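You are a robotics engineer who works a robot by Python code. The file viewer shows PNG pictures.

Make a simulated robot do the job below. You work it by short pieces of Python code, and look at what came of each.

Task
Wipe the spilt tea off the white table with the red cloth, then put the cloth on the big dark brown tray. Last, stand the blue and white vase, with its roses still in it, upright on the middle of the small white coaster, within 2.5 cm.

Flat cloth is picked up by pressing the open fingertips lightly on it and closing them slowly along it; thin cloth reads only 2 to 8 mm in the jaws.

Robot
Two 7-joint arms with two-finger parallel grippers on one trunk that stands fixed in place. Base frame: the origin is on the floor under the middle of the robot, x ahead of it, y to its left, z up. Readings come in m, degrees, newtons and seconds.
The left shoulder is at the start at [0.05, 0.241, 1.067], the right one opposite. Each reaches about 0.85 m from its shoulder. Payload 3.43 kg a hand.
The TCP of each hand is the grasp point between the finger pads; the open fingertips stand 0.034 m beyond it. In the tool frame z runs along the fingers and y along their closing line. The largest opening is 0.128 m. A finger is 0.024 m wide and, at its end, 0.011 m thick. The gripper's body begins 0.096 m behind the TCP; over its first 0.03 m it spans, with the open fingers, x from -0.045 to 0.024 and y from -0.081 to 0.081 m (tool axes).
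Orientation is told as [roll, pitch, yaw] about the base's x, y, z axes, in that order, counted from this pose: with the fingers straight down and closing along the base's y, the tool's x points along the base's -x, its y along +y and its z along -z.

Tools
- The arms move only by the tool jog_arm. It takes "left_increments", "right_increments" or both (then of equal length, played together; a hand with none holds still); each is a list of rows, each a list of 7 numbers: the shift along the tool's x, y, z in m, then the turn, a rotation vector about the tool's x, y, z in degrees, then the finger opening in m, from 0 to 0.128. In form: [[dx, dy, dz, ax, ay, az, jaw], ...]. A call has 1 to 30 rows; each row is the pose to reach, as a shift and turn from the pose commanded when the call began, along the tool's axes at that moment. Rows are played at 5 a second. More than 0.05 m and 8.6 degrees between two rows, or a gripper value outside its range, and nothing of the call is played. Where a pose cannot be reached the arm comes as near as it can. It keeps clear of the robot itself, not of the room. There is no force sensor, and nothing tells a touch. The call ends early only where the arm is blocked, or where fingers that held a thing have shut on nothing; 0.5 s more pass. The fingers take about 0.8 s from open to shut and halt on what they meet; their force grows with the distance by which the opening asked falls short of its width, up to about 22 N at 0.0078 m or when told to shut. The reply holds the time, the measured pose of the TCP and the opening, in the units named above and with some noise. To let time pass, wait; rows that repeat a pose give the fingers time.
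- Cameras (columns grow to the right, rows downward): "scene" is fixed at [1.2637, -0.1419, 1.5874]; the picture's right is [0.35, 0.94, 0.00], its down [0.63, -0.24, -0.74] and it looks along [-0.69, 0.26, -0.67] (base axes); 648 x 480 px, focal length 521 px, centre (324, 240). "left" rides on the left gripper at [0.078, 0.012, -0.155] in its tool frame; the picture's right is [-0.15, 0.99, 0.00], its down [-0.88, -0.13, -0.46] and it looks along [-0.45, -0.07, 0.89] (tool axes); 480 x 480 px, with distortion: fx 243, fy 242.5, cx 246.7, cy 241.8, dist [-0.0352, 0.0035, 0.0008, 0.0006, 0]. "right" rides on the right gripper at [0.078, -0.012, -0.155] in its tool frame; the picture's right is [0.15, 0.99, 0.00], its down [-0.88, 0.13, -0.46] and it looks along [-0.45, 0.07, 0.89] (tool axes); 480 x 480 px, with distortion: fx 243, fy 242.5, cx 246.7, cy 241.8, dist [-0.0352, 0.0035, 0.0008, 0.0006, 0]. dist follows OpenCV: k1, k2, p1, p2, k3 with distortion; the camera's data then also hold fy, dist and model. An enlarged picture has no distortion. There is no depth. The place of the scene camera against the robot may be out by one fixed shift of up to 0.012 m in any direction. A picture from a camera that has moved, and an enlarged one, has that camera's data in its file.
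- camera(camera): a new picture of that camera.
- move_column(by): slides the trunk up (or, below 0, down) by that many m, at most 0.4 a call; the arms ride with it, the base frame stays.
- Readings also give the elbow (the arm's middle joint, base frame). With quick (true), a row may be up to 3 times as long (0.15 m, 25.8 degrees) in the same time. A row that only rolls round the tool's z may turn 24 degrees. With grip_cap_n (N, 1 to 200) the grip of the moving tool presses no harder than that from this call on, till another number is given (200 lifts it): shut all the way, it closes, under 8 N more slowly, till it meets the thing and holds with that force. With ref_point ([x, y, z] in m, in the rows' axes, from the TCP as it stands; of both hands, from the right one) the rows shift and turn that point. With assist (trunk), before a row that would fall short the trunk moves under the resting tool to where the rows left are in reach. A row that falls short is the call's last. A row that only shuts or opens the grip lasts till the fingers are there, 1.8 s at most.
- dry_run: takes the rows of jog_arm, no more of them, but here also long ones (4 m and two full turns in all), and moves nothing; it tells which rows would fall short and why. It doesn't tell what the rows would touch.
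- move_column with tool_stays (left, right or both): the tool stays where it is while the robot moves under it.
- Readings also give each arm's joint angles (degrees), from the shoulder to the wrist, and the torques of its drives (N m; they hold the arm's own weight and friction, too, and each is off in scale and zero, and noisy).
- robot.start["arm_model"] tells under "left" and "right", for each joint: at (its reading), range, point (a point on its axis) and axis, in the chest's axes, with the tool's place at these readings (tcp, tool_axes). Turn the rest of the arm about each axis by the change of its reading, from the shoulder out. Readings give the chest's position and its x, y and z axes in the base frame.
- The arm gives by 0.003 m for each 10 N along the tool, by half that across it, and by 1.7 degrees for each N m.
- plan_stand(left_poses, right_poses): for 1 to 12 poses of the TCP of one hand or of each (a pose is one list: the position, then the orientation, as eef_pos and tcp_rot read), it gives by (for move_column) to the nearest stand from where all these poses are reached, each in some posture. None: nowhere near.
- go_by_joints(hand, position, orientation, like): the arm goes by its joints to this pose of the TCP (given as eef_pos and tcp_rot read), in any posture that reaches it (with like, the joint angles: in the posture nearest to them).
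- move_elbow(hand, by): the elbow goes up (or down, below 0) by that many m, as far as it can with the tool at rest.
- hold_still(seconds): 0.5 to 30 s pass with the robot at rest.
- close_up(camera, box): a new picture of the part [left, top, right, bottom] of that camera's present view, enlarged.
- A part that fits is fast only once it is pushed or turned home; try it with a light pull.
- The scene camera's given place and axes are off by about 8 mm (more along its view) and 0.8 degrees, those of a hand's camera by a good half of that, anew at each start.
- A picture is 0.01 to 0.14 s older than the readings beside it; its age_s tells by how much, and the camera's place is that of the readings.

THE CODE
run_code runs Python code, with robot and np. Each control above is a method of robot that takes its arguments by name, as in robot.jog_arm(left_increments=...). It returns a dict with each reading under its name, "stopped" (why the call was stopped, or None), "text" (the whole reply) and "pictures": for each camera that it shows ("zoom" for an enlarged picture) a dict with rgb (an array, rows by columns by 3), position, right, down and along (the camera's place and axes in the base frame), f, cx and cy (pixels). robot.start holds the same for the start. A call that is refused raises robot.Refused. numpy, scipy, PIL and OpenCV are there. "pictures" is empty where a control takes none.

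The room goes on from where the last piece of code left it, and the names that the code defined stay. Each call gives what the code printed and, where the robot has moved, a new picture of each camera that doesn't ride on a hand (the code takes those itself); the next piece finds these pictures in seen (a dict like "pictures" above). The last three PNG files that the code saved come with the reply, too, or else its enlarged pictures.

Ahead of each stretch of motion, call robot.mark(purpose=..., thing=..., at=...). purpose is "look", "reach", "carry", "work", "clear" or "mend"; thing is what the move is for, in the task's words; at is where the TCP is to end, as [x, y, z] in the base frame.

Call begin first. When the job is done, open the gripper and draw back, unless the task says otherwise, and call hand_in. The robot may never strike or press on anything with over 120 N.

Request:
begin()

```text
The code runs in /workdir/runs/start0.
time_s: 0.0
left_eef_pos: [0.268, 0.3498, 1.0752]
left_tcp_rot: [-0.1, 0.0, 0.0]
left_width: 0.128
left_joint angles: [15.0, 119.4, 20.8, 118.8, -45.8, 104.2, -143.8]
left_joint torques: [3.89, 6.54, 3.08, -3.22, -0.01, 0.02, -0.05]
left_elbow: [0.0298, 0.5082, 1.2252]
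right_eef_pos: [0.4407, 0.0026, 1.003]
right_tcp_rot: [0.0, 0.0, 0.0]
right_width: 0.1281
right_joint angles: [102.6, 8.5, -74.7, 80.8, -79.9, 108.6, -104.4]
right_joint torques: [14.1, -0.02, 6.14, -0.99, 0.33, -0.07, -0.12]
right_elbow: [0.3539, -0.2683, 1.1389]
trunk travel left (down, up): [-0.238, 0.163]
chest position: [-0.0003, 0.0, 1.0663]
chest axes: [[1.0, 0.0002, 0.0], [-0.0002, 1.0, 0.0], [0.0, 0.0, 1.0]]
at 0 s; pictures: scene
```

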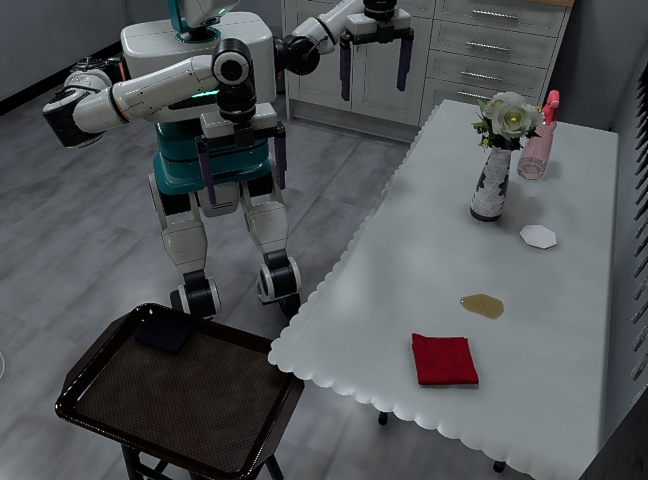

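```python
from PIL import Image
import json
print(robot.start.keys())
print({k:v for k,v in robot.start['pictures']['scene'].items() if k!='rgb'})
print(robot.start['arm_model'])
def save(p,n): Image.fromarray(p['rgb']).save(n)
r=robot.camera(camera='left'); L0=r['pictures']['left']; save(L0,'l.png')
r=robot.camera(camera='right'); R0=r['pictures']['right']; save(R0,'r.png')
print({k:v for k,v in R0.items() if k!='rgb'})
S0=robot.start['pictures']['scene']
Image.fromarray(S0['rgb']).resize((1296,960),Image.LANCZOS).save('s.png')
```

```text
dict_keys(['stopped', 'text', 'time_s', 'left_eef_pos', 'left_tcp_rot', 'left_width', 'left_joint angles', 'left_joint torques', 'left_elbow', 'right_eef_pos', 'right_tcp_rot', 'right_width', 'right_joint angles', 'right_joint torques', 'right_elbow', 'trunk travel left (down, up)', 'chest position', 'chest axes', 'pictures', 'arm_model'])
{'position': array([ 1.2637, -0.1419,  1.5874]), 'right': array([0.3534, 0.9355, 0.    ]), 'down': array([ 0.6291, -0.2377, -0.7401]), 'along': array([-0.6923,  0.2615, -0.6725]), 'f': 521.4, 'cx': 324.0, 'cy': 240.0, 'age_s': 0.077}
{'left': {'at': [15.02, 119.39, 20.75, 118.76, -45.81, 104.22, -143.84], 'range': [[-66.0, 170.0], [-23.0, 147.0], [-147.0, 147.0], [2.0, 144.0], [-164.0, 164.0], [-115.0, 115.0], [-172.0, 172.0]], 'point': [[0.05, 0.1767, 0.0], [0.05, 0.2411, 0.0], [0.0382, 0.3222, 0.0441], [0.027, 0.5078, 0.1577], [0.1079, 0.4665, 0.1948], [0.2676, 0.3499, 0.245], [0.2676, 0.3499, 0.19]], 'axis': [[0.0, -1.0, 0.0], [0.9658, 0.0, 0.2592], [0.1272, -0.8713, -0.4739], [0.5534, 0.4588, -0.6951], [-0.7828, 0.5717, -0.2459], [0.5898, 0.8076, -0.0001], [-0.0001, 0.0002, 1.0]], 'slides': [False, False, False, False, False, False, False], 'tcp': [0.2676, 0.3499, 0.009], 'tool_axes': [[-1.0, -0.0004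, -0.0001], [-0.0004, 1.0, -0.0002], [0.0001, -0.0002, -1.0]]}, 'right': {'at': [102.57, 8.53, -74.71, 80.8, -79.89, 108.61, -104.39], 'range': [[-66.0, 170.0], [-23.0, 147.0], [-147.0, 147.0], [2.0, 144.0], [-164.0, 164.0], [-115.0, 115.0], [-172.0, 172.0]], 'point': [[0.05, -0.1768, 0.0], [0.05, -0.2412, 0.0], [0.1398, -0.2549, 0.02], [0.3509, -0.268, 0.0725], [0.3923, -0.1859, 0.1065], [0.4403, 0.0014, 0.1716], [0.4403, 0.0014, 0.1166]], 'axis': [[0.0, -1.0, 0.0], [0.2177, 0.0, -0.976], [0.9652, -0.1483, 0.2153], [-0.2481, -0.2607, 0.933], [0.2355, 0.918, 0.3192], [-0.9686, 0.2485, 0.0], [0.0, 0.0, -1.0]], 'slides': [False, False, False, False, False, False, False], 'tcp': [0.4403, 0.0014, -0.0644], 'tool_axes': [[-1.0, 0.0, 0.0], [0.0, 1.0, 0.0], [0.0, 0.0, -1.0]]}}
{'position': array([ 0.3618, -0.0089,  1.1579]), 'right': array([-1.472e-01,  9.891e-01, -3.000e-04]), 'down': array([0.8795, 0.1311, 0.4575]), 'along': array([ 0.4525,  0.067 , -0.8892]), 'f': 243.0, 'cx': 246.7, 'cy': 241.8, 'fy': 242.5, 'dist': array([-0.0352,  0.0035,  0.0008,  0.0006,  0.    ]), 'model': 'radial', 'age_s': 0.083}
at 0 s; pictures: l.png, r.png, s.png
```

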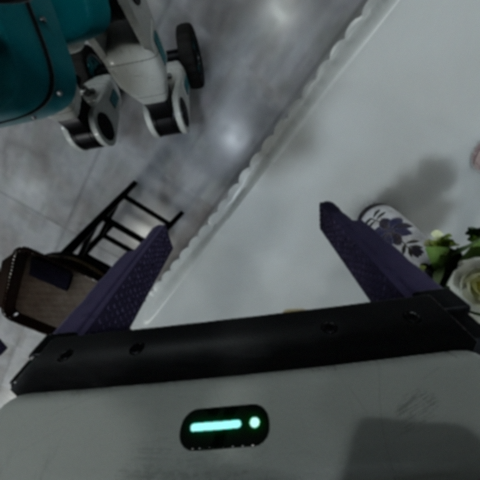

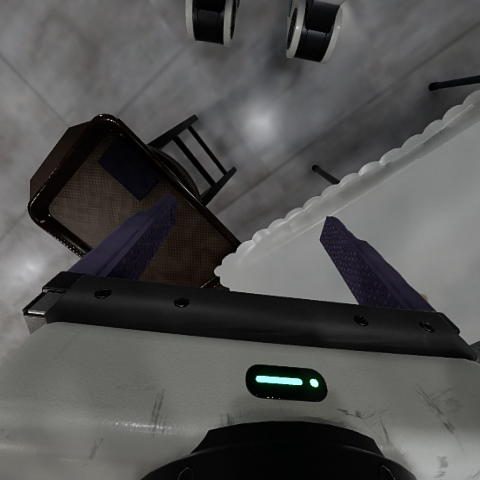

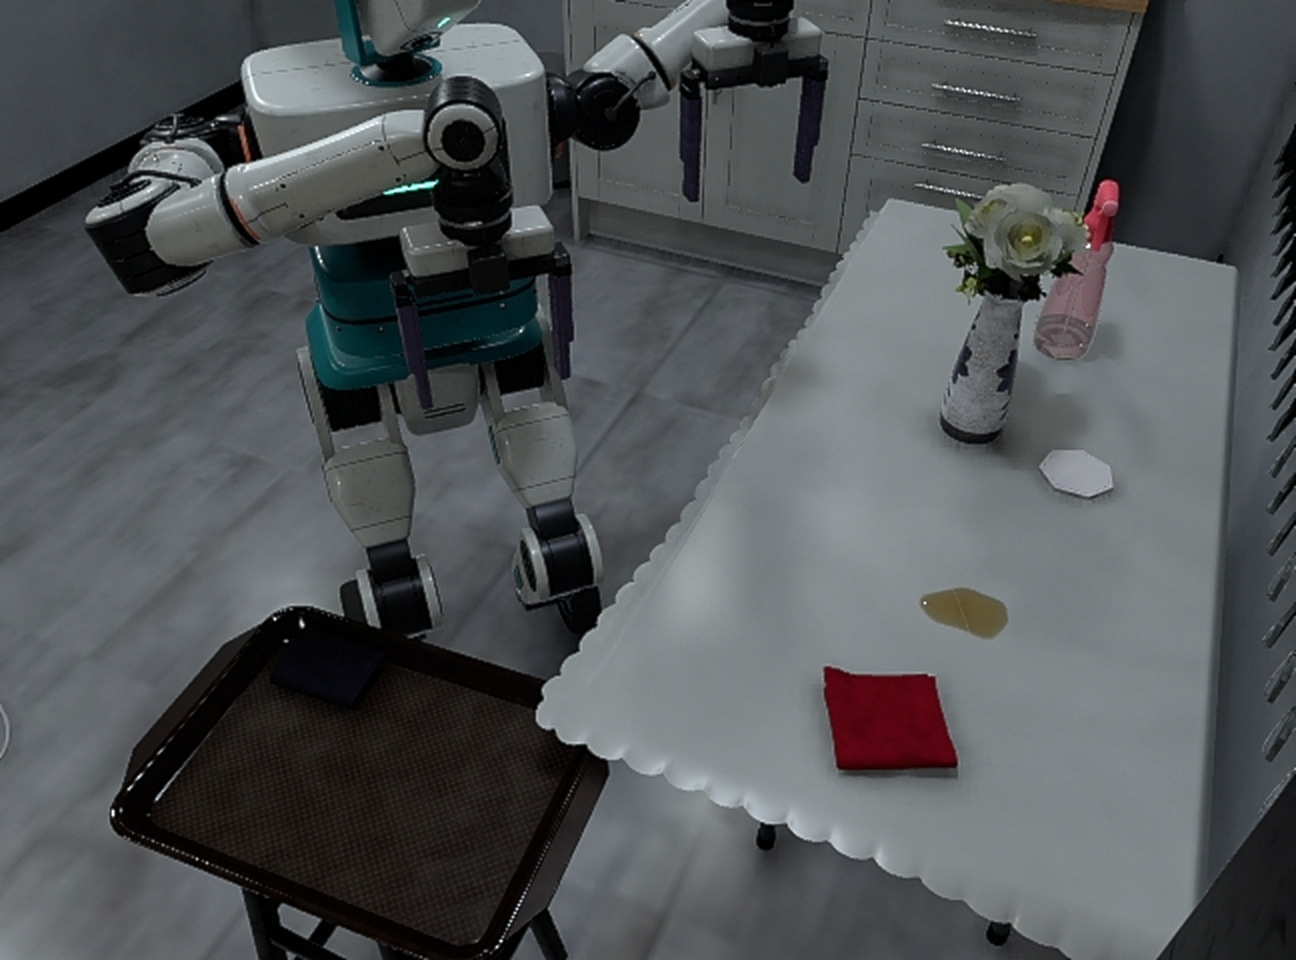

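```python
def zoom(cam,box,n):
    p=robot.close_up(camera=cam,box=box)['pictures']['zoom']; save(p,n); return p
Zc=zoom('scene',[400,280,520,400],'a.png')
Zv=zoom('scene',[430,80,600,250],'b.png')
Zt=zoom('scene',[40,280,320,480],'c.png')
for z in (Zc,Zv,Zt): print(z['rgb'].shape,{k:v for k,v in z.items() if k!='rgb'})
```

```text
(480, 648, 3) {'position': array([ 1.2637, -0.1419,  1.5874]), 'right': array([0.3534, 0.9355, 0.    ]), 'down': array([ 0.6291, -0.2377, -0.7401]), 'along': array([-0.6923,  0.2615, -0.6725]), 'f': 2085.4, 'cx': -220.0, 'cy': -160.0, 'age_s': 0.077}
(480, 648, 3) {'position': array([ 1.2637, -0.1419,  1.5874]), 'right': array([0.3534, 0.9355, 0.    ]), 'down': array([ 0.6291, -0.2377, -0.7401]), 'along': array([-0.6923,  0.2615, -0.6725]), 'f': 1472.1, 'cx': -215.3, 'cy': 451.8, 'age_s': 0.077}
(480, 648, 3) {'position': array([ 1.2637, -0.1419,  1.5874]), 'right': array([0.3534, 0.9355, 0.    ]), 'down': array([ 0.6291, -0.2377, -0.7401]), 'along': array([-0.6923,  0.2615, -0.6725]), 'f': 1206.6, 'cx': 657.3, 'cy': -75.4, 'age_s': 0.077}
at 0 s; pictures: a.png, b.png, c.png
```

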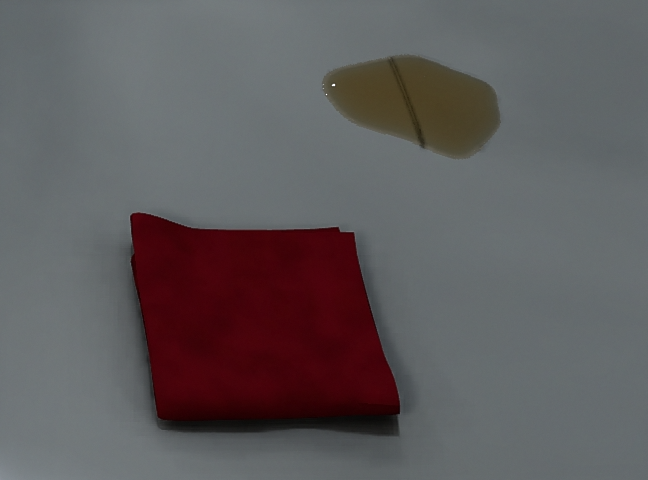

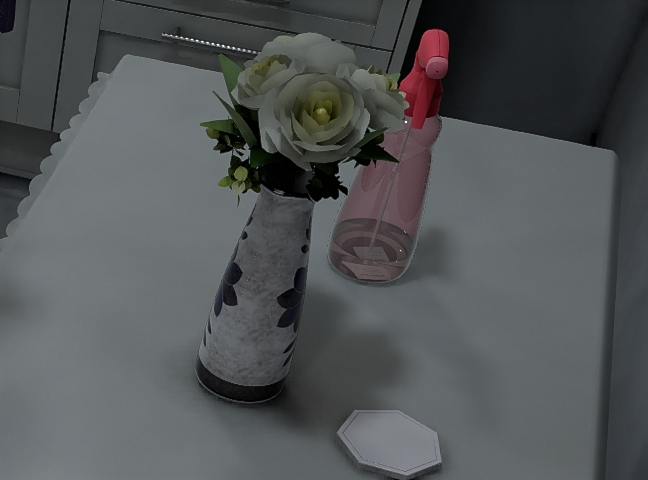

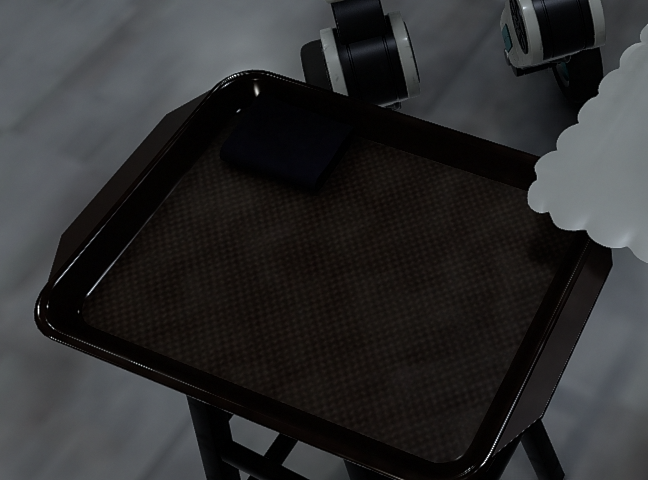

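```python
import cv2
def bright(p,n,g=0.6):
    Image.fromarray((255*(p['rgb']/255.)**g).astype(np.uint8)).save(n)
def ray(p,uv):
    u,v=uv
    if 'dist' in p and p.get('dist') is not None:
        K=np.array([[p['f'],0,p['cx']],[0,p['fy'],p['cy']],[0,0,1]])
        x,y=cv2.undistortPoints(np.array([[[u,v]]],float),K,np.array(p['dist']))[0,0]
    else: x,y=(u-p['cx'])/p['f'],(v-p['cy'])/p['f']
    d=p['along']+x*p['right']+y*p['down']
    return np.array(p['position']),d/np.linalg.norm(d)
def onz(p,uv,z):
    o,d=ray(p,uv); return o+d*(z-o[2])/d[2]
def tri(*obs):
    A=np.zeros((3,3));b=np.zeros(3);rs=[ray(*o) for o in obs]
    for o,d in rs:
        M=np.eye(3)-np.outer(d,d);A+=M;b+=M@o
    X=np.linalg.solve(A,b)
    return X.round(4),[round(float(np.linalg.norm(np.cross(X-o,d))),4) for o,d in rs]
def proj(p,X):
    d=np.array(X)-p['position']; x,y,z=d@p['right'],d@p['down'],d@p['along']; x/=z;y/=z
    if 'dist' in p and p.get('dist') is not None:
        k1,k2,p1,p2,k3=p['dist'];r2=x*x+y*y;s=1+k1*r2+k2*r2*r2
        x,y=x*s+2*p1*x*y+p2*(r2+2*x*x),y*s+p1*(r2+2*y*y)+2*p2*x*y
    return np.array([p['cx']+p['f']*x,p['cy']+p.get('fy',p['f'])*y])
ZR=zoom('right',[10,90,270,350],'a.png'); bright(ZR,'a.png')
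ZL=zoom('left',[330,170,480,320],'b.png'); bright(ZL,'b.png')
ZL2=zoom('left',[0,200,180,380],'c.png'); bright(ZL2,'c.png')
print(tri((S0,(268,357)),(R0,(215,271))))
```

```text
(array([ 0.6598, -0.0322,  0.7278]), [0.0007, 0.0007])
at 0 s; pictures: a.png, b.png, c.png
```

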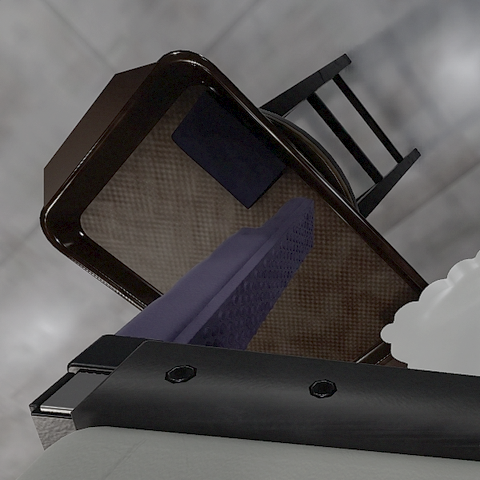

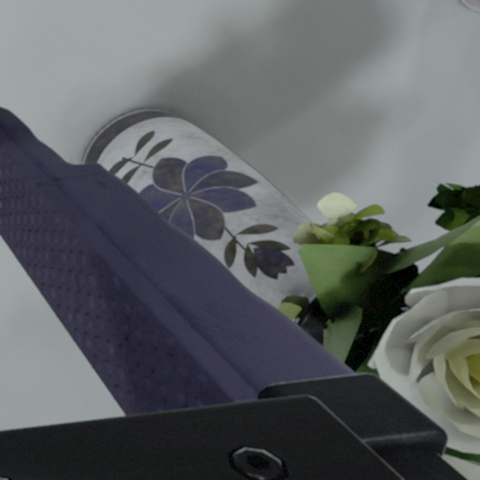

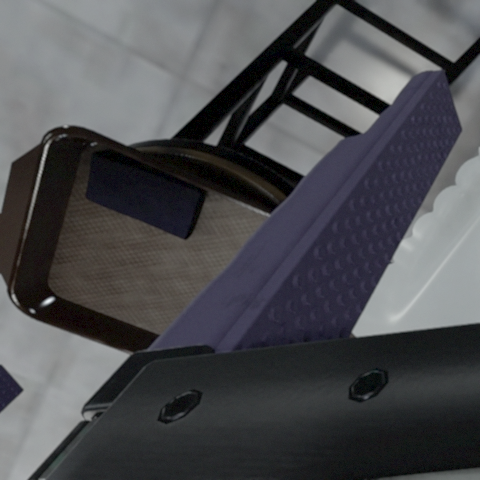

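```python
print('blue c1',tri((Zt,(315,188)),(ZR,(249,207)),(ZL2,(187,238))))
print('blue c2',tri((Zt,(221,155)),(ZR,(172,137)),(ZL2,(86,197))))
print('tray inner corner',tri((Zt,(84,318)),(ZR,(81,222)),(ZL2,(49,283))))
print('table corner',tri((Zt,(528,198)),(ZR,(381,333))))
for z in (0.73,0.75):
    print(z)
    print('cloth',[onz(Zc,uv,z+0.008).round(3) for uv in [(133,235),(354,232),(400,412),(159,417)]])
    print('spill',[onz(Zc,uv,z).round(3) for uv in [(322,85),(400,55),(490,85),(499,125),(462,158),(355,122)]])
    print('coaster',onz(Zv,(390,441),z+0.005).round(3),'vase',onz(Zv,(241,372),z).round(3), 'spray',onz(Zv,(370,255),z).round(3))
    print('table',[onz(S0,uv,z).round(3) for uv in [(268,357),(444,100),(618,133),(598,450),(540,478)]])
print('vase base',tri((Zv,(241,372)),(ZL,(145,168))))
Zt2=zoom('scene',[40,280,320,480],'c.png');bright(Zt2,'c.png',0.5)
Zv2=zoom('scene',[455,135,565,255],'b.png');bright(Zv2,'b.png',0.7)
Zc2=zoom('scene',[400,320,495,400],'a.png');bright(Zc2,'a.png',0.6)
```

```text
blue c1 (array([ 0.5456, -0.2056,  0.6815]), [0.0058, 0.0052, 0.0079])
blue c2 (array([ 0.4776, -0.282 ,  0.6834]), [0.0075, 0.0046, 0.0094])
tray inner corner (array([ 0.5962, -0.4108,  0.669 ]), [0.0093, 0.003, 0.0113])
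table corner (array([ 0.6611, -0.033 ,  0.726 ]), [0.0012, 0.0012])
0.73
cloth [array([0.727, 0.25 , 0.738]), array([0.765, 0.354, 0.738]), array([0.861, 0.318, 0.738]), array([0.824, 0.212, 0.738])]
spill [array([0.669, 0.396, 0.73 ]), array([0.666, 0.448, 0.73 ]), array([0.701, 0.481, 0.73 ]), array([0.727, 0.469, 0.73 ]), array([0.739, 0.438, 0.73 ]), array([0.698, 0.399, 0.73 ])]
coaster [0.559 0.686 0.735] vase [0.427 0.623 0.73 ] spray [0.313 0.853 0.73 ]
table [array([ 0.661, -0.032,  0.73 ]), array([-0.148,  0.836,  0.73 ]), array([0.239, 1.238, 0.73 ]), array([1.04 , 0.439, 0.73 ]), array([1.044, 0.317, 0.73 ])]
0.75
cloth [array([0.74 , 0.241, 0.758]), array([0.776, 0.343, 0.758]), array([0.871, 0.308, 0.758]), array([0.834, 0.204, 0.758])]
spill [array([0.683, 0.384, 0.75 ]), array([0.68 , 0.434, 0.75 ]), array([0.715, 0.467, 0.75 ]), array([0.739, 0.455, 0.75 ]), array([0.751, 0.424, 0.75 ]), array([0.711, 0.386, 0.75 ])]
coaster [0.575 0.667 0.755] vase [0.447 0.605 0.75 ] spray [0.335 0.829 0.75 ]
table [array([ 0.675, -0.034,  0.75 ]), array([-0.115,  0.814,  0.75 ]), array([0.263, 1.206, 0.75 ]), array([1.045, 0.425, 0.75 ]), array([1.049, 0.306, 0.75 ])]
vase base (array([0.4323, 0.6191, 0.7352]), [0.0003, 0.0003])
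at 0 s; pictures: c.png, b.png, a.png
```

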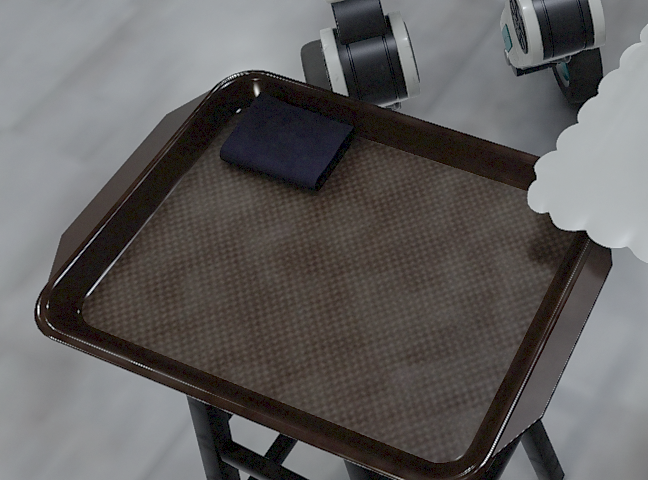

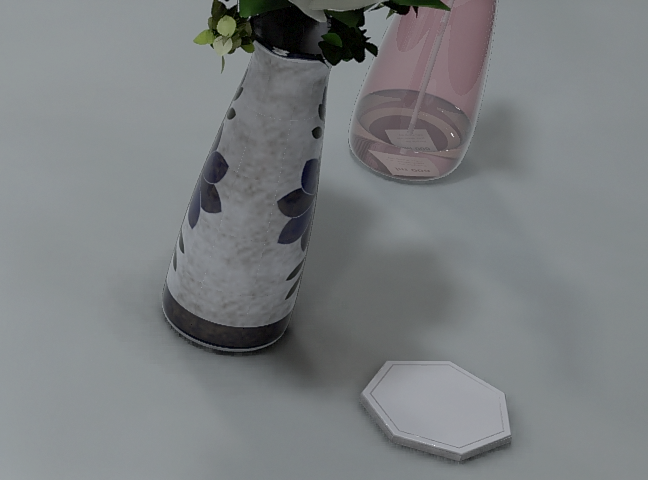

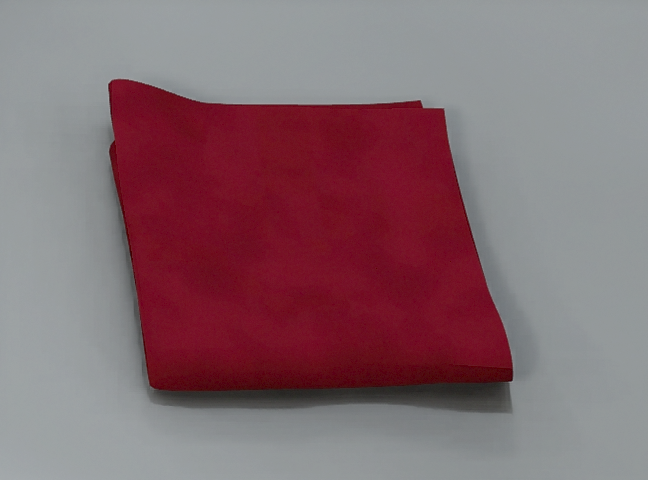

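```python
from scipy.spatial.transform import Rotation as Rot, Slerp
from scipy.optimize import least_squares
RD=np.diag([-1.,1,-1])
def R_rpy(r): return Rot.from_euler('xyz',r,degrees=True).as_matrix()@RD
def rpy_R(R): return Rot.from_matrix(R@RD.T).as_euler('xyz',degrees=True)
def Rt(yaw,tilt,spin=0): return Rot.from_euler('ZYZ',[yaw,-tilt,spin],degrees=True).as_matrix()@RD
AM=robot.start['arm_model']
def fk(h,q,cz=1.0663,pts=False):
    m=AM[h];R=np.eye(3);t=np.zeros(3);P=[]
    for i in range(7):
        a=np.array(m['axis'][i]);a/=np.linalg.norm(a);p=np.array(m['point'][i])
        P.append(R@p+t+[0,0,cz])
        Ri=Rot.from_rotvec(a*np.radians(q[i]-m['at'][i])).as_matrix()
        t=R@(p-Ri@p)+t;R=R@Ri
    X=R@np.array(m['tcp'])+t+[0,0,cz];RR=R@np.array(m['tool_axes']).T
    return (X,RR,P) if pts else (X,RR)
def ik(h,X,R,q0,cz):
    lo,hi=np.array(AM[h]['range']).T
    def f(q):
        x,r=fk(h,q,cz); return np.r_[(x-X)*100,Rot.from_matrix(r@R.T).as_rotvec()*30,(q-q0)*0.001]
    s=least_squares(f,np.clip(q0,lo+1,hi-1),bounds=(lo,hi))
    return s.x,np.linalg.norm(s.fun[:3])/100,np.degrees(np.linalg.norm(s.fun[3:6])/30)
np.set_printoptions(suppress=True,precision=4,linewidth=160)
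qL=np.array(robot.start['left_joint angles'])
def track(h,q,poses):
    X0,R0_=fk(h,q,poses[0][2]);c0=poses[0][2]
    for X,R,c in poses[1:]:
        sl=Slerp([0,1],Rot.from_matrix([R0_,R]))
        for s in np.linspace(0,1,9)[1:]:
            q,e,a=ik(h,X0+(np.array(X)-X0)*s,sl(s).as_matrix(),q,c0+(c-c0)*s)
        print(np.round(X,3),q.round(0),round(e,4),round(a,1),'elbow',fk(h,q,c,True)[2][3].round(3))
        X0,R0_,c0=np.array(X),R,c
    return q
for spin in (0,179,-179):
  for tilt in (38,):
    print(spin,tilt)
    track('left',qL,[(0,0,1.0663),([0.775,0.286,0.765],Rt(0,tilt,spin),1.0),([0.68,0.43,0.765],Rt(10,tilt,spin),1.0),([0.61,-0.18,0.72],Rt(-36,tilt,spin),1.0),([0.35,0.54,0.86],Rt(45,80,spin),1.0),([0.56,0.686,0.85],Rt(45,80,spin),1.0)])
print('tray',[onz(Zt,uv,0.67).round(3) for uv in [(84,318),(250,100),(580,215),(455,462)]])
for tilt in (30,35,40,45):
    P=[list(np.array([0.795,0.284,0.735])-0.034*Rt(0,tilt)[:,2])+list(rpy_R(Rt(0,tilt)))]
    print(tilt,robot.plan_stand(left_poses=P)['text'])
```

```text
0 38
[0.775 0.286 0.765] [ -66.  147.   38.   72.  -84.   26. -138.] 0.0672 4.5 elbow [0.3   0.4   1.094]
[0.68  0.43  0.765] [ -62.  141.   25.   72.  -78.   24. -139.] 0.0 0.0 elbow [0.277 0.428 1.101]
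[ 0.61 -0.18  0.72] [ -66.  147.   56.  112. -116.   24. -120.] 0.2319 13.3 elbow [0.3   0.396 1.099]
[0.35 0.54 0.86] [ -38.  147.  -20.  144. -164.   94.   -8.] 0.021 6.4 elbow [0.224 0.416 1.189]
[0.56  0.686 0.85 ] [ -53.  147.  -18.   89. -164.   50.  -13.] 0.008 3.7 elbow [0.266 0.415 1.14 ]
179 38
[0.775 0.286 0.765] [-66. 147.  38.  72. -84.  26.  41.] 0.0672 4.5 elbow [0.3   0.4   1.094]
[0.68  0.43  0.765] [-62. 141.  25.  72. -78.  24.  40.] 0.0 0.0 elbow [0.277 0.428 1.101]
[ 0.61 -0.18  0.72] [ -66.  147.   56.  112. -116.   24.   59.] 0.2319 13.3 elbow [0.3   0.396 1.099]
[0.35 0.54 0.86] [ -38.  147.  -20.  144. -164.   94.  171.] 0.0211 6.4 elbow [0.224 0.416 1.189]
[0.56  0.686 0.85 ] [ -53.  147.  -18.   89. -164.   50.  166.] 0.008 3.7 elbow [0.266 0.415 1.14 ]
-179 38
[0.775 0.286 0.765] [ -56.  147.   14.   78. -164.  -11. -172.] 0.1052 58.3 elbow [0.279 0.406 1.131]
[0.68  0.43  0.765] [ -66.  147.    1.   49. -164.  -36. -172.] 0.0678 46.8 elbow [0.296 0.41  1.088]
[ 0.61 -0.18  0.72] [ -41.  147.   40.  128. -164.    9. -172.] 0.3027 70.1 elbow [0.237 0.399 1.191]
[0.35 0.54 0.86] [ -53.  147.  -18.  144. -164.  109. -172.] 0.0316 9.6 elbow [0.267 0.415 1.138]
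[0.56  0.686 0.85 ] [ -65.  147.  -20.   81. -164.   54. -172.] 0.0445 13.1 elbow [0.29  0.416 1.092]
tray [array([ 0.606, -0.403,  0.67 ]), array([ 0.417, -0.246,  0.67 ]), array([0.656, 0.014, 0.67 ]), array([ 0.832, -0.143,  0.67 ])]
30 by: None
35 by: None
40 by: -0.1
45 by: -0.1
at 0 s; pictures: scene
```

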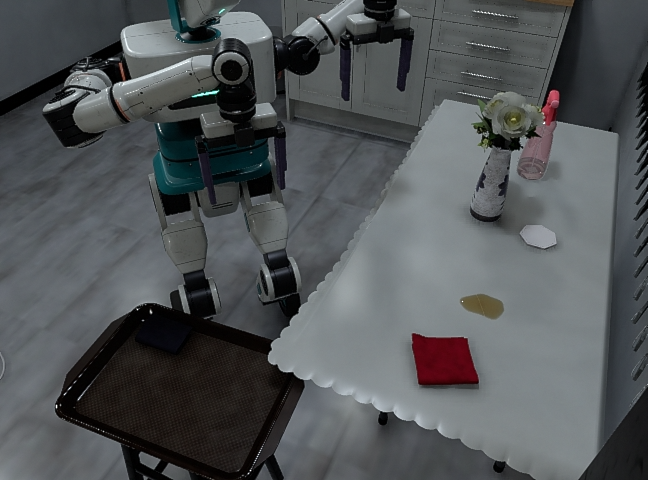

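```python
rng=np.random.default_rng(0)
for spin in (0,180):
  for sw in (-90,-60,-30,0):
    q0=np.array([70,15,sw,50,-sw*0+0,20,0.])
    sols=[]
    for k in range(12):
        qq=q0.copy();qq[4:]=rng.uniform([-160,-100,-170],[160,100,170])
        q,e,a=ik('left',np.array([0.70,0.286,0.87]),Rt(0,40,spin),qq,1.0)
        if e<1e-3 and a<0.5 and not any(np.abs(q-s).max()<40 for s in sols): sols.append(q)
    print(spin,sw,[s.round(0).tolist() for s in sols])
# vase profile
vc=np.array([0.430,0.621])
def axis_pt(p,uv,c=vc):
    o,d=ray(p,uv); t=((c-o[:2])@d[:2])/(d[:2]@d[:2]); X=o+t*d; return X[2].round(3), np.round(np.cross(np.r_[d[:2]/np.linalg.norm(d[:2]),0],np.r_[X[:2]-c,0])[2],3)
for a,b in [((163,300),(296,318)),((187,215),(312,235)),((212,145),(321,165)),((238,85),(327,100)),((252,45),(331,62))]:
    print(axis_pt(Zv2,a),axis_pt(Zv2,b))
print('roses',[axis_pt(Zv,uv) for uv in [(200,125),(410,100),(310,35),(320,110),(218,182)]])
print(tri((Zv,(268,68)),(ZL,(485,368))))
```

```text
0 -90 [[127.0, 29.0, -147.0, 77.0, -74.0, 33.0, -139.0], [100.0, 43.0, -97.0, 77.0, 73.0, -59.0, 40.0], [99.0, 43.0, -96.0, 77.0, -108.0, 60.0, -140.0], [127.0, 29.0, -147.0, 77.0, 106.0, -33.0, 41.0], [76.0, 38.0, -56.0, 77.0, 52.0, -77.0, 30.0]]
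0 -60 [[104.0, 42.0, -103.0, 77.0, -105.0, 57.0, -139.0], [67.0, 31.0, -38.0, 77.0, 41.0, -84.0, 24.0], [90.0, 43.0, -81.0, 77.0, 65.0, -66.0, 37.0], [58.0, 5.0, 2.0, 77.0, 4.0, -95.0, -3.0], [127.0, 29.0, -147.0, 77.0, -74.0, 33.0, -139.0]]
0 -30 [[68.0, 32.0, -40.0, 77.0, 42.0, -83.0, 24.0], [65.0, -17.0, 34.0, 77.0, 152.0, 90.0, 153.0]]
0 0 [[60.0, 20.0, -19.0, 77.0, -155.0, 91.0, -167.0], [70.0, -23.0, 45.0, 77.0, 143.0, 86.0, 147.0], [60.0, -7.0, 17.0, 77.0, -12.0, -94.0, -15.0], [77.0, 39.0, -59.0, 77.0, 53.0, -76.0, 31.0]]
180 -90 [[83.0, 41.0, -69.0, 77.0, -121.0, 71.0, 35.0], [58.0, 0.0, 8.0, 77.0, -2.0, -95.0, 172.0], [122.0, 34.0, -135.0, 77.0, -85.0, 40.0, 43.0], [115.0, 38.0, -123.0, 77.0, 87.0, -47.0, -137.0], [61.0, -10.0, 21.0, 77.0, 164.0, 93.0, -18.0]]
180 -60 [[90.0, 43.0, -81.0, 77.0, 65.0, -66.0, -143.0], [88.0, 42.0, -78.0, 77.0, -117.0, 68.0, 37.0], [58.0, 0.0, 8.0, 77.0, -2.0, -95.0, 172.0], [61.0, -10.0, 21.0, 77.0, 164.0, 93.0, -18.0], [59.0, 16.0, -12.0, 77.0, 19.0, -93.0, -172.0]]
180 -30 [[58.0, 0.0, 8.0, 77.0, -2.0, -95.0, 172.0], [95.0, 43.0, -88.0, 77.0, 68.0, -63.0, -141.0], [59.0, 14.0, -10.0, 77.0, -164.0, 93.0, 6.0], [75.0, 38.0, -55.0, 77.0, -129.0, 77.0, 30.0]]
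180 0 [[61.0, -10.0, 21.0, 77.0, 164.0, 93.0, -18.0], [60.0, 21.0, -20.0, 77.0, -154.0, 91.0, 13.0], [80.0, 40.0, -64.0, 77.0, -124.0, 73.0, 33.0], [59.0, 16.0, -12.0, 77.0, 19.0, -93.0, -172.0], [58.0, 0.0, 8.0, 77.0, -2.0, -95.0, 172.0]]
(np.float64(0.728), np.float64(0.04)) (np.float64(0.738), np.float64(-0.043))
(np.float64(0.797), np.float64(0.038)) (np.float64(0.803), np.float64(-0.038))
(np.float64(0.851), np.float64(0.033)) (np.float64(0.853), np.float64(-0.032))
(np.float64(0.896), np.float64(0.027)) (np.float64(0.898), np.float64(-0.025))
(np.float64(0.924), np.float64(0.025)) (np.float64(0.923), np.float64(-0.021))
roses [(np.float64(0.973), np.float64(0.082)), (np.float64(1.026), np.float64(-0.069)), (np.float64(1.062), np.float64(0.015)), (np.float64(1.002), np.float64(-0.006)), (np.float64(0.923), np.float64(0.058))]
(array([0.3898, 0.6015, 1.0201]), [0.0016, 0.0016])
at 0 s; pictures: none, as the robot has not moved
```

```python
def segd(a,b,c=vc,ztop=1.0):
    best=9
    for s in np.linspace(0,1,21):
        p=a+(b-a)*s; best=min(best,np.linalg.norm(np.r_[p[:2]-c,max(0,p[2]-ztop)]))
    return round(best,3)
def clear(q,cz):
    X,R,P=fk('left',q,cz,True)
    return dict(up=segd(P[1],P[3]),fore=segd(P[3],P[5]),hand=min(segd(P[5],X),*[segd(X+R@[0,s*.085,-.13],X+R@[0,s*.075,.034]) for s in(-1,1)]))
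Xpre=np.array([0.725,0.285,0.955])
for spin,like in ((180,[88,42,-78,77,-117,68,37]),(180,[70,30,-45,70,-135,80,25]),(180,[60,14,-10,70,-160,90,6]),(0,[88,42,-78,77,-117,68,-143])):
    q1,e,a=ik('left',Xpre,Rt(0,40,spin),np.array(like,float),1.0663)
    print(spin,q1.round(0),e)
    for s in np.linspace(0,1,7):
        q=qL+(q1-qL)*s;X,R=fk('left',q);print('  ',X.round(3),R[:,2].round(2),clear(q,1.0663))
    track('left',q1,[(0,0,1.0663),([0.773,0.286,0.765],Rt(0,40,spin),0.96),([0.68,0.43,0.765],Rt(25,40,spin),0.96),([0.61,-0.18,0.72],Rt(-36,40,spin),0.96),([0.5,0.3,0.9],Rt(30,60,spin),0.96),([0.35,0.52,0.87],Rt(55,75,spin),0.96),([0.43,0.62,0.85],Rt(55,75,spin),0.96),([0.56,0.686,0.85],Rt(55,75,spin),0.96)])
```

```text
180 [  90.   37.  -77.   67. -115.   68.   32.] 5.760171313373379e-07
   [0.268 0.35  1.075] [ 0.  0. -1.] {'up': np.float64(0.473), 'fore': np.float64(0.432), 'hand': np.float64(0.258)}
   [0.334 0.403 1.058] [ 0.22 -0.2  -0.95] {'up': np.float64(0.437), 'fore': np.float64(0.358), 'hand': np.float64(0.217)}
   [0.408 0.438 1.017] [ 0.36 -0.31 -0.88] {'up': np.float64(0.385), 'fore': np.float64(0.27), 'hand': np.float64(0.182)}
   [0.49  0.436 0.966] [ 0.42 -0.35 -0.84] {'up': np.float64(0.324), 'fore': np.float64(0.193), 'hand': np.float64(0.159)}
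   [0.575 0.397 0.928] [ 0.46 -0.31 -0.83] {'up': np.float64(0.265), 'fore': np.float64(0.172), 'hand': np.float64(0.188)}
   [0.654 0.341 0.919] [ 0.52 -0.19 -0.83] {'up': np.float64(0.232), 'fore': np.float64(0.205), 'hand': np.float64(0.256)}
   [0.725 0.285 0.955] [ 0.64  0.   -0.77] {'up': np.float64(0.251), 'fore': np.float64(0.251), 'hand': np.float64(0.333)}
[0.773 0.286 0.765] [  84.   28.  -78.   48. -115.   56.   24.] 0.0 0.0 elbow [0.332 0.368 0.933]
[0.68  0.43  0.765] [  82.   51.  -80.   75. -127.   67.   55.] 0.0 0.0 elbow [0.26  0.469 0.935]
[ 0.61 -0.18  0.72] [  79.   -8.  -85.   58. -125.   56.   37.] 0.0 0.0 elbow [0.349 0.176 0.906]
[0.5 0.3 0.9] [  89.   55.  -75.  133. -143.  111.   90.] 0.0 0.0 elbow [0.245 0.483 0.961]
[0.35 0.52 0.87] [  19.  102.  -32.  144. -164.  101.  110.] 0.0276 2.1 elbow [0.049 0.547 1.014]
[0.43 0.62 0.85] [  -3.  117.  -25.  125. -164.   74.  125.] 0.0 0.0 elbow [0.074 0.522 1.09 ]
[0.56  0.686 0.85 ] [ -42.  122.    8.   90. -155.   57.  121.] 0.0 0.0 elbow [0.175 0.503 1.071]
180 [  75.   30.  -45.   67. -136.   80.   22.] 2.0566619741425066e-07
   [0.268 0.35  1.075] [ 0.  0. -1.] {'up': np.float64(0.473), 'fore': np.float64(0.432), 'hand': np.float64(0.258)}
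   [0.338 0.41  1.066] [ 0.25 -0.15 -0.96] {'up': np.float64(0.43), 'fore': np.float64(0.365), 'hand': np.float64(0.204)}
   [0.411 0.457 1.032] [ 0.41 -0.23 -0.89] {'up': np.float64(0.376), 'fore': np.float64(0.284), 'hand': np.float64(0.169)}
   [0.491 0.468 0.985] [ 0.49 -0.24 -0.84] {'up': np.float64(0.317), 'fore': np.float64(0.205), 'hand': np.float64(0.145)}
   [0.577 0.438 0.944] [ 0.52 -0.21 -0.82] {'up': np.float64(0.263), 'fore': np.float64(0.167), 'hand': np.float64(0.174)}
   [0.658 0.372 0.93 ] [ 0.56 -0.13 -0.82] {'up': np.float64(0.238), 'fore': np.float64(0.203), 'hand': np.float64(0.24)}
   [0.725 0.285 0.955] [ 0.64  0.   -0.77] {'up': np.float64(0.262), 'fore': np.float64(0.262), 'hand': np.float64(0.333)}
[0.773 0.286 0.765] [  73.   22.  -47.   48. -138.   65.   16.] 0.0 0.0 elbow [0.333 0.346 0.885]
[0.68  0.43  0.765] [  61.   43.  -43.   75. -145.   79.   42.] 0.0 0.0 elbow [0.265 0.442 0.859]
[ 0.61 -0.18  0.72] [  67.  -12.  -63.   58. -144.   66.   27.] 0.0 0.0 elbow [0.328 0.159 0.849]
[0.5 0.3 0.9] [  79.   52.  -64.  133. -148.  115.   84.] 0.0 0.0 elbow [0.251 0.476 0.928]
[0.35 0.52 0.87] [  19.  102.  -32.  144. -164.  101.  110.] 0.0276 2.1 elbow [0.049 0.547 1.014]
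[0.43 0.62 0.85] [  -3.  117.  -25.  125. -164.   74.  125.] 0.0 0.0 elbow [0.074 0.522 1.09 ]
[0.56  0.686 0.85 ] [ -42.  122.    8.   90. -155.   57.  121.] 0.0 0.0 elbow [0.175 0.503 1.071]
180 [  65.   14.  -12.   67. -163.   90.    6.] 2.1202375831976647e-07
   [0.268 0.35  1.075] [ 0.  0. -1.] {'up': np.float64(0.473), 'fore': np.float64(0.432), 'hand': np.float64(0.258)}
   [0.347 0.418 1.077] [ 0.31 -0.11 -0.94] {'up': np.float64(0.42), 'fore': np.float64(0.368), 'hand': np.float64(0.186)}
   [0.423 0.477 1.054] [ 0.51 -0.16 -0.85] {'up': np.float64(0.359), 'fore': np.float64(0.29), 'hand': np.float64(0.138)}
   [0.504 0.501 1.009] [ 0.6  -0.16 -0.78] {'up': np.float64(0.301), 'fore': np.float64(0.206), 'hand': np.float64(0.129)}
   [0.589 0.474 0.963] [ 0.63 -0.14 -0.77] {'up': np.float64(0.259), 'fore': np.float64(0.16), 'hand': np.float64(0.162)}
   [0.668 0.398 0.939] [ 0.63 -0.09 -0.78] {'up': np.float64(0.265), 'fore': np.float64(0.215), 'hand': np.float64(0.229)}
   [0.725 0.285 0.955] [ 0.64 -0.   -0.77] {'up': np.float64(0.326), 'fore': np.float64(0.32), 'hand': np.float64(0.333)}
[0.773 0.286 0.765] [  65.   11.  -14.   48. -164.   72.    3.] 0.0 0.0 elbow [0.336 0.294 0.851]
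[0.68  0.43  0.765] [  52.   29.  -16.   75. -164.   86.   27.] 0.0 0.0 elbow [0.277 0.387 0.806]
[ 0.61 -0.18  0.72] [  57.  -19.  -45.   58. -160.   71.   16.] 0.0 0.0 elbow [0.301 0.129 0.815]
[0.5 0.3 0.9] [  79.   52.  -64.  133. -148.  115.   84.] 0.0 0.0 elbow [0.251 0.476 0.928]
[0.35 0.52 0.87] [  19.  102.  -32.  144. -164.  101.  110.] 0.0276 2.1 elbow [0.049 0.547 1.014]
[0.43 0.62 0.85] [  -3.  117.  -25.  125. -164.   74.  125.] 0.0 0.0 elbow [0.074 0.522 1.09 ]
[0.56  0.686 0.85 ] [ -42.  122.    8.   90. -155.   57.  121.] 0.0 0.0 elbow [0.175 0.503 1.071]
0 [  90.   37.  -77.   67. -115.   68. -148.] 5.765830369704015e-07
   [0.268 0.35  1.075] [ 0.  0. -1.] {'up': np.float64(0.473), 'fore': np.float64(0.432), 'hand': np.float64(0.258)}
   [0.334 0.403 1.058] [ 0.22 -0.2  -0.95] {'up': np.float64(0.437), 'fore': np.float64(0.358), 'hand': np.float64(0.183)}
   [0.408 0.438 1.017] [ 0.36 -0.31 -0.88] {'up': np.float64(0.385), 'fore': np.float64(0.27), 'hand': np.float64(0.117)}
   [0.49  0.436 0.966] [ 0.42 -0.35 -0.84] {'up': np.float64(0.324), 'fore': np.float64(0.193), 'hand': np.float64(0.078)}
   [0.575 0.397 0.928] [ 0.46 -0.31 -0.83] {'up': np.float64(0.265), 'fore': np.float64(0.172), 'hand': np.float64(0.128)}
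   [0.654 0.341 0.919] [ 0.52 -0.19 -0.83] {'up': np.float64(0.232), 'fore': np.float64(0.206), 'hand': np.float64(0.229)}
   [0.725 0.285 0.955] [ 0.64  0.   -0.77] {'up': np.float64(0.252), 'fore': np.float64(0.252), 'hand': np.float64(0.333)}
[0.773 0.286 0.765] [  84.   28.  -78.   48. -115.   56. -156.] 0.0 0.0 elbow [0.332 0.368 0.933]
[0.68  0.43  0.765] [  82.   51.  -80.   75. -127.   67. -125.] 0.0 0.0 elbow [0.26  0.469 0.935]
[ 0.61 -0.18  0.72] [  79.   -8.  -85.   58. -125.   56. -143.] 0.0 0.0 elbow [0.349 0.176 0.906]
[0.5 0.3 0.9] [  89.   55.  -75.  132. -143.  111.  -90.] 0.0 0.0 elbow [0.245 0.483 0.961]
[0.35 0.52 0.87] [  19.  102.  -32.  144. -164.  101.  -70.] 0.0276 2.1 elbow [0.049 0.547 1.014]
[0.43 0.62 0.85] [  -3.  116.  -25.  125. -164.   74.  -55.] 0.0 0.0 elbow [0.074 0.522 1.09 ]
[0.56  0.686 0.85 ] [ -42.  122.    8.   90. -155.   57.  -59.] 0.0 0.0 elbow [0.174 0.503 1.071]
at 0 s; pictures: none, as the robot has not moved
```

```python
last=robot.start
CMD={h:(np.array(last[h+'_eef_pos']),R_rpy(last[h+'_tcp_rot'])) for h in('left','right')}
JAW={'left':0.128,'right':0.128}
def rows_for(h,poses,base=None):
    X0,R0_=base or CMD[h]
    return [list(map(float,np.r_[R0_.T@(np.array(X)-X0),Rot.from_matrix(R0_.T@R).as_rotvec(degrees=True),j])) for X,R,j in poses]
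def line(A,B,n=None,step=0.04,ang=7.5,ease=False):
    (X0,R0_,j0),(X1,R1,j1)=A,B;X0=np.array(X0);X1=np.array(X1)
    a=np.degrees(Rot.from_matrix(R0_.T@R1).magnitude())
    n=n or max(1,int(np.ceil(max(np.linalg.norm(X1-X0)/step,a/ang))))
    sl=Slerp([0,1],Rot.from_matrix([R0_,R1]));S=np.linspace(0,1,n+1)[1:]
    if ease:S=np.clip(0.5*S+0.5*(3*S**2-2*S**3),0,1)
    return [(X0+(X1-X0)*s,sl(s).as_matrix(),j0+(j1-j0)*s) for s in S]
def cur(h): return (*CMD[h],JAW[h])
def show(r,h='left'):
    print('t',r['time_s'],'stopped',r['stopped'],'\n pos',r[h+'_eef_pos'],'cmd',CMD[h][0].round(4),'rot',r[h+'_tcp_rot'],'cmd',rpy_R(CMD[h][1]).round(1),'w',r[h+'_width'],'\n q',r[h+'_joint angles'],'tq',r[h+'_joint torques'],'elbow',r[h+'_elbow'],'chest',r['chest position'])
def play(left=None,right=None,**kw):
    global last
    a={}
    if left:a['left_increments']=rows_for('left',left)
    if right:a['right_increments']=rows_for('right',right)
    r=robot.jog_arm(**a,**kw);last=r
    for h,p in(('left',left),('right',right)):
        if p:
            CMD[h]=(np.array(p[-1][0]),p[-1][1]);JAW[h]=p[-1][2];show(r,h)
    if r['stopped']:print(r['text'])
    return r
n=26
S=np.linspace(0,1,n+1)[1:]
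X0=CMD['left'][0]
pl=[(X0+(Xpre-X0)*s,Rt(0,40*s,180*s*0.999),0.128) for s in S]
print(max(np.degrees(Rot.from_matrix(a[1].T@b[1]).magnitude()) for a,b in zip(pl,pl[1:])))
pr=line(cur('right'),([0.27,-0.36,1.075],CMD['right'][1],0.128),n=n,ease=True)
print(robot.dry_run(left_increments=rows_for('left',pl),right_increments=rows_for('right',pr))['text'])
pl0=[(X0+(Xpre-X0)*s,Rt(0,40*s,0),0.128) for s in S]
print(robot.dry_run(left_increments=rows_for('left',pl0))['text'])
```

```text
7.084996349124364
right hand would fall short: row 25, 26 (row 25: joint 1, 6 at its end (1 is at the shoulder); short by 0.005 m and 0.0 degrees; another posture of the arm reaches the last pose; with assist the robot looks for a place from which the rows are in reach)
every row is in reach
at 0 s; pictures: scene
```

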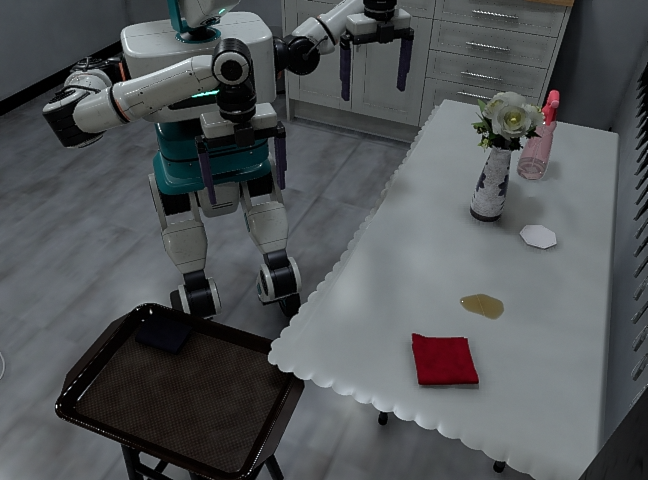

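```python
pr=line(cur('right'),([0.36,-0.38,1.003],CMD['right'][1],0.128),n=n,ease=True)
r=robot.dry_run(left_increments=rows_for('left',pl),right_increments=rows_for('right',pr));print(r['text'],r.keys())
up=np.array([0,0,0.11])
seq=pl[1::3]+[(np.array([0.773,0.286,0.762])+up,Rt(-10,40,180),0.1),(np.array([0.68,0.43,0.765])+up,Rt(20,40,180),0.0),(np.array([0.68,0.33,0.88])+up,Rt(10,40,180),0.0),(np.array([0.63,-0.15,0.86])+up,Rt(-35,40,180),0.0),(np.array([0.62,-0.18,0.71])+up,Rt(-35,40,180),0.0)]
print(robot.dry_run(left_increments=rows_for('left',seq),right_increments=rows_for('right',pr[1::3]+[pr[-1]]*5))['text'])
for yaw in (0,-10,-20):
  for tilt in (34,36,38,40):
    R=Rt(yaw,tilt,180);W=np.array([0.795,0.284,0.735])-0.27*R[:,2]
    print(yaw,tilt,W.round(3),np.linalg.norm(W[:2]-[0.05,0.241]).round(3))
```

```text
every row is in reach dict_keys(['stopped', 'text', 'every row is in reach', 'pictures'])
left hand would fall short: row 10, 11, 13, 14 (row 10: joint 1, 2 at its end (1 is at the shoulder); short by 0.081 m and 8.0 degrees; the last pose is in reach with the trunk moved by 0.1 m; with assist the robot looks for a place from which the rows are in reach)
0 34 [0.644 0.284 0.959] 0.596
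0 36 [0.636 0.284 0.953] 0.588
0 38 [0.629 0.284 0.948] 0.58
0 40 [0.621 0.284 0.942] 0.573
-10 34 [0.646 0.31  0.959] 0.6
-10 36 [0.639 0.312 0.953] 0.593
-10 38 [0.631 0.313 0.948] 0.586
-10 40 [0.624 0.314 0.942] 0.579
-20 34 [0.653 0.336 0.959] 0.611
-20 36 [0.646 0.338 0.953] 0.604
-20 38 [0.639 0.341 0.948] 0.597
-20 40 [0.632 0.343 0.942] 0.591
at 0 s; pictures: scene
```

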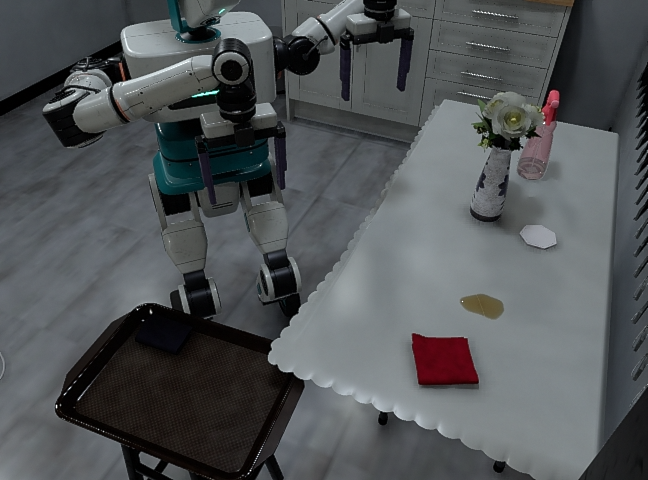

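```python
print('leaf',tri((Zv,(219,54)),(ZL,(299,246))), tri((Zv,(205,130)),(ZL,(292,305))))
def handpts(X,R):
    P=[[0,s*.075,.034] for s in(-1,1)]+[[x,s*.09,z] for s in(-1,1) for x in(-.045,.03) for z in(-.096,-.16)]+[[.10,.012,-.14],[.10,.012,-.18]]
    return X+np.array(P)@R.T
for yaw,Xp in ((0,[0.745,0.285,0.955]),(-10,[0.745,0.285,0.955]),(-10,[0.75,0.288,0.975])):
  for like in ([90,37,-77,67,-115,68,32],[100,30,-100,60,-100,55,32],[110,25,-125,60,-85,45,32]):
    q1,e,a=ik('left',np.array(Xp),Rt(yaw,38,180),np.array(like,float),1.0663)
    C=[];zs=[]
    for s in np.linspace(0,1,25):
        q=qL+(q1-qL)*s;X,R=fk('left',q);c=clear(q,1.0663)
        C.append([c['up'],c['fore'],min(segd(p,p) for p in handpts(X,R))]);zs.append(X)
    zs=np.array(zs)
    print(yaw,Xp,q1.round(0),round(e,4),np.min(C,0),zs[:,2].min().round(3),zs[:,1].max().round(3))
```

```text
leaf (array([0.3509, 0.5633, 1.0058]), [0.0225, 0.0225]) (array([0.3855, 0.5596, 0.9734]), [0.0024, 0.0024])
0 [0.745, 0.285, 0.955] [  91.   32.  -76.   56. -113.   68.   26.] 0.0 [0.231 0.154 0.12 ] 0.91 0.448
0 [0.745, 0.285, 0.955] [102.  32. -99.  56. -97.  59.  28.] 0.0 [0.233 0.152 0.121] 0.894 0.424
0 [0.745, 0.285, 0.955] [ 112.   29. -122.   56.  -79.   49.   28.] 0.0 [0.235 0.15  0.134] 0.873 0.398
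-10 [0.745, 0.285, 0.955] [  90.   33.  -73.   54. -107.   66.   11.] 0.0 [0.231 0.148 0.13 ] 0.921 0.447
-10 [0.745, 0.285, 0.955] [100.  34. -95.  54. -91.  58.  12.] 0.0 [0.233 0.145 0.129] 0.906 0.423
-10 [0.745, 0.285, 0.955] [ 109.   31. -116.   54.  -74.   50.   11.] 0.0 [0.236 0.142 0.137] 0.888 0.4
-10 [0.75, 0.288, 0.975] [  92.   31.  -73.   50. -106.   68.    8.] 0.0 [0.231 0.147 0.131] 0.933 0.45
-10 [0.75, 0.288, 0.975] [101.  32. -94.  50. -90.  60.  10.] 0.0 [0.233 0.143 0.132] 0.917 0.426
-10 [0.75, 0.288, 0.975] [ 110.   30. -115.   50.  -73.   53.    8.] 0.0 [0.235 0.139 0.137] 0.898 0.402
at 0 s; pictures: none, as the robot has not moved
```

```python
for yaw,tilt,Xp in ((0,38,[0.70,0.28,0.975]),(0,38,[0.68,0.27,0.975]),(0,35,[0.64,0.28,0.985]),(0,30,[0.60,0.28,0.99])):
  for like in ([90,37,-77,67,-115,68,32],[100,35,-95,70,-100,55,32]):
    q1,e,a=ik('left',np.array(Xp),Rt(yaw,tilt,180),np.array(like,float),1.0663)
    C=[];zs=[]
    for s in np.linspace(0,1,25):
        q=qL+(q1-qL)*s;X,R=fk('left',q);c=clear(q,1.0663)
        C.append([c['up'],c['fore'],min(segd(p,p) for p in handpts(X,R)),handpts(X,R)[:,1].min()]);zs.append(X)
    zs=np.array(zs)
    print(yaw,tilt,Xp,q1.round(0),round(e,4),np.min(C,0),zs[:,2].min().round(3),zs[:,1].max().round(3))
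```

```text
0 38 [0.7, 0.28, 0.975] [  93.   39.  -76.   73. -113.   73.   34.] 0.0 [0.232 0.187 0.129 0.19 ] 0.937 0.435
0 38 [0.7, 0.28, 0.975] [ 105.   40.  -97.   73. -102.   64.   37.] 0.0 [0.239 0.187 0.132 0.19 ] 0.928 0.417
0 38 [0.68, 0.27, 0.975] [  92.   42.  -76.   79. -114.   75.   38.] 0.0 [0.233 0.199 0.132 0.18 ] 0.94 0.429
0 38 [0.68, 0.27, 0.975] [ 106.   42.  -97.   79. -103.   65.   41.] 0.0 [0.242 0.2   0.138 0.18 ] 0.933 0.413
0 35 [0.64, 0.28, 0.985] [  94.   47.  -75.   87. -111.   80.   39.] 0.0 [0.238 0.216 0.134 0.19 ] 0.954 0.423
0 35 [0.64, 0.28, 0.985] [ 108.   47.  -97.   87. -101.   71.   42.] 0.0 [0.252 0.218 0.147 0.19 ] 0.95 0.409
0 30 [0.6, 0.28, 0.99] [  96.   49.  -75.   92. -106.   87.   41.] 0.0 [0.242 0.229 0.139 0.19 ] 0.963 0.416
0 30 [0.6, 0.28, 0.99] [111.  50. -96.  92. -96.  77.  43.] 0.0 [0.259 0.232 0.153 0.19 ] 0.96 0.403
at 0 s; pictures: none, as the robot has not moved
```

```python
Xp=np.array([0.66,0.277,0.98]);Rp=Rt(0,36,180)
q1,e,a=ik('left',Xp,Rp,np.array([106,44,-97,83,-102,68,41.]),1.0663)
robot.mark(purpose='reach',thing='red cloth',at=[0.774,0.286,0.768])
r=robot.go_by_joints(hand='left',position=Xp.tolist(),orientation=rpy_R(Rp).tolist(),like=q1.tolist())
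CMD['left']=(Xp,Rp);show(r)
L1=robot.camera(camera='left')['pictures']['left'];save(L1,'a.png')
```

```text
t 4.2 stopped None 
 pos [0.6597, 0.279, 0.98] cmd [0.66  0.277 0.98 ] rot [0.4, 35.8, -179.8] cmd [  0.  36. 180.] w 0.128 
 q [105.5, 44.7, -94.5, 82.5, -102.4, 69.7, 40.8] tq [15.6, -0.8, 5.06, -0.53, -0.59, -0.39, -0.09] elbow [0.2777, 0.4442, 1.1262] chest [0.0001, -0.0, 1.0666]
at 4 s; pictures: scene, a.png
```

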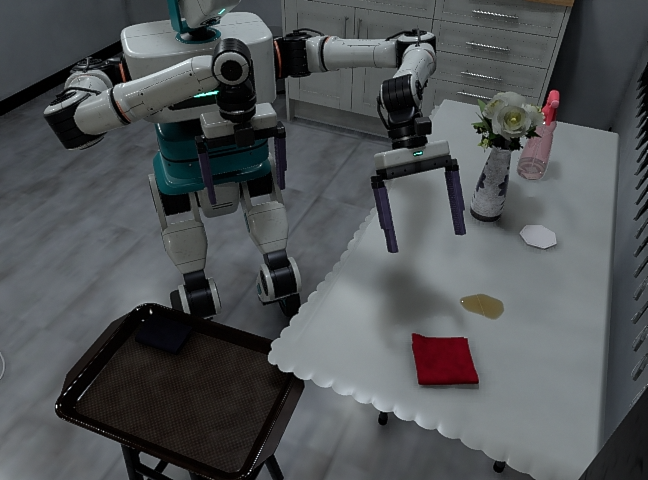

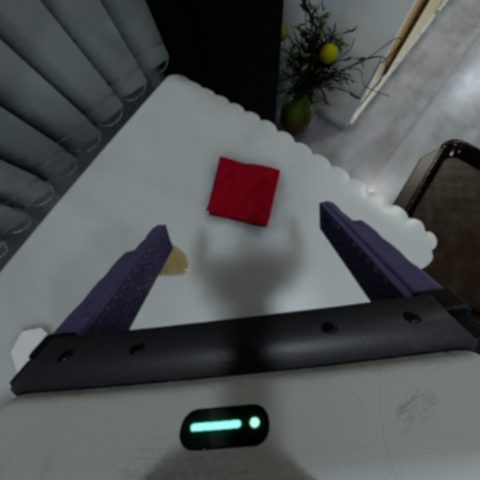

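```python
Z1=zoom('left',[150,140,300,290],'a.png');bright(Z1,'a.png',0.7)
Zf=zoom('scene',[365,170,485,260],'b.png');bright(Zf,'b.png',0.6)
Z1b=zoom('left',[0,300,100,400],'c.png');bright(Z1b,'c.png',0.7)
r1=r
```

```text
at 4 s; pictures: a.png, b.png, c.png
```

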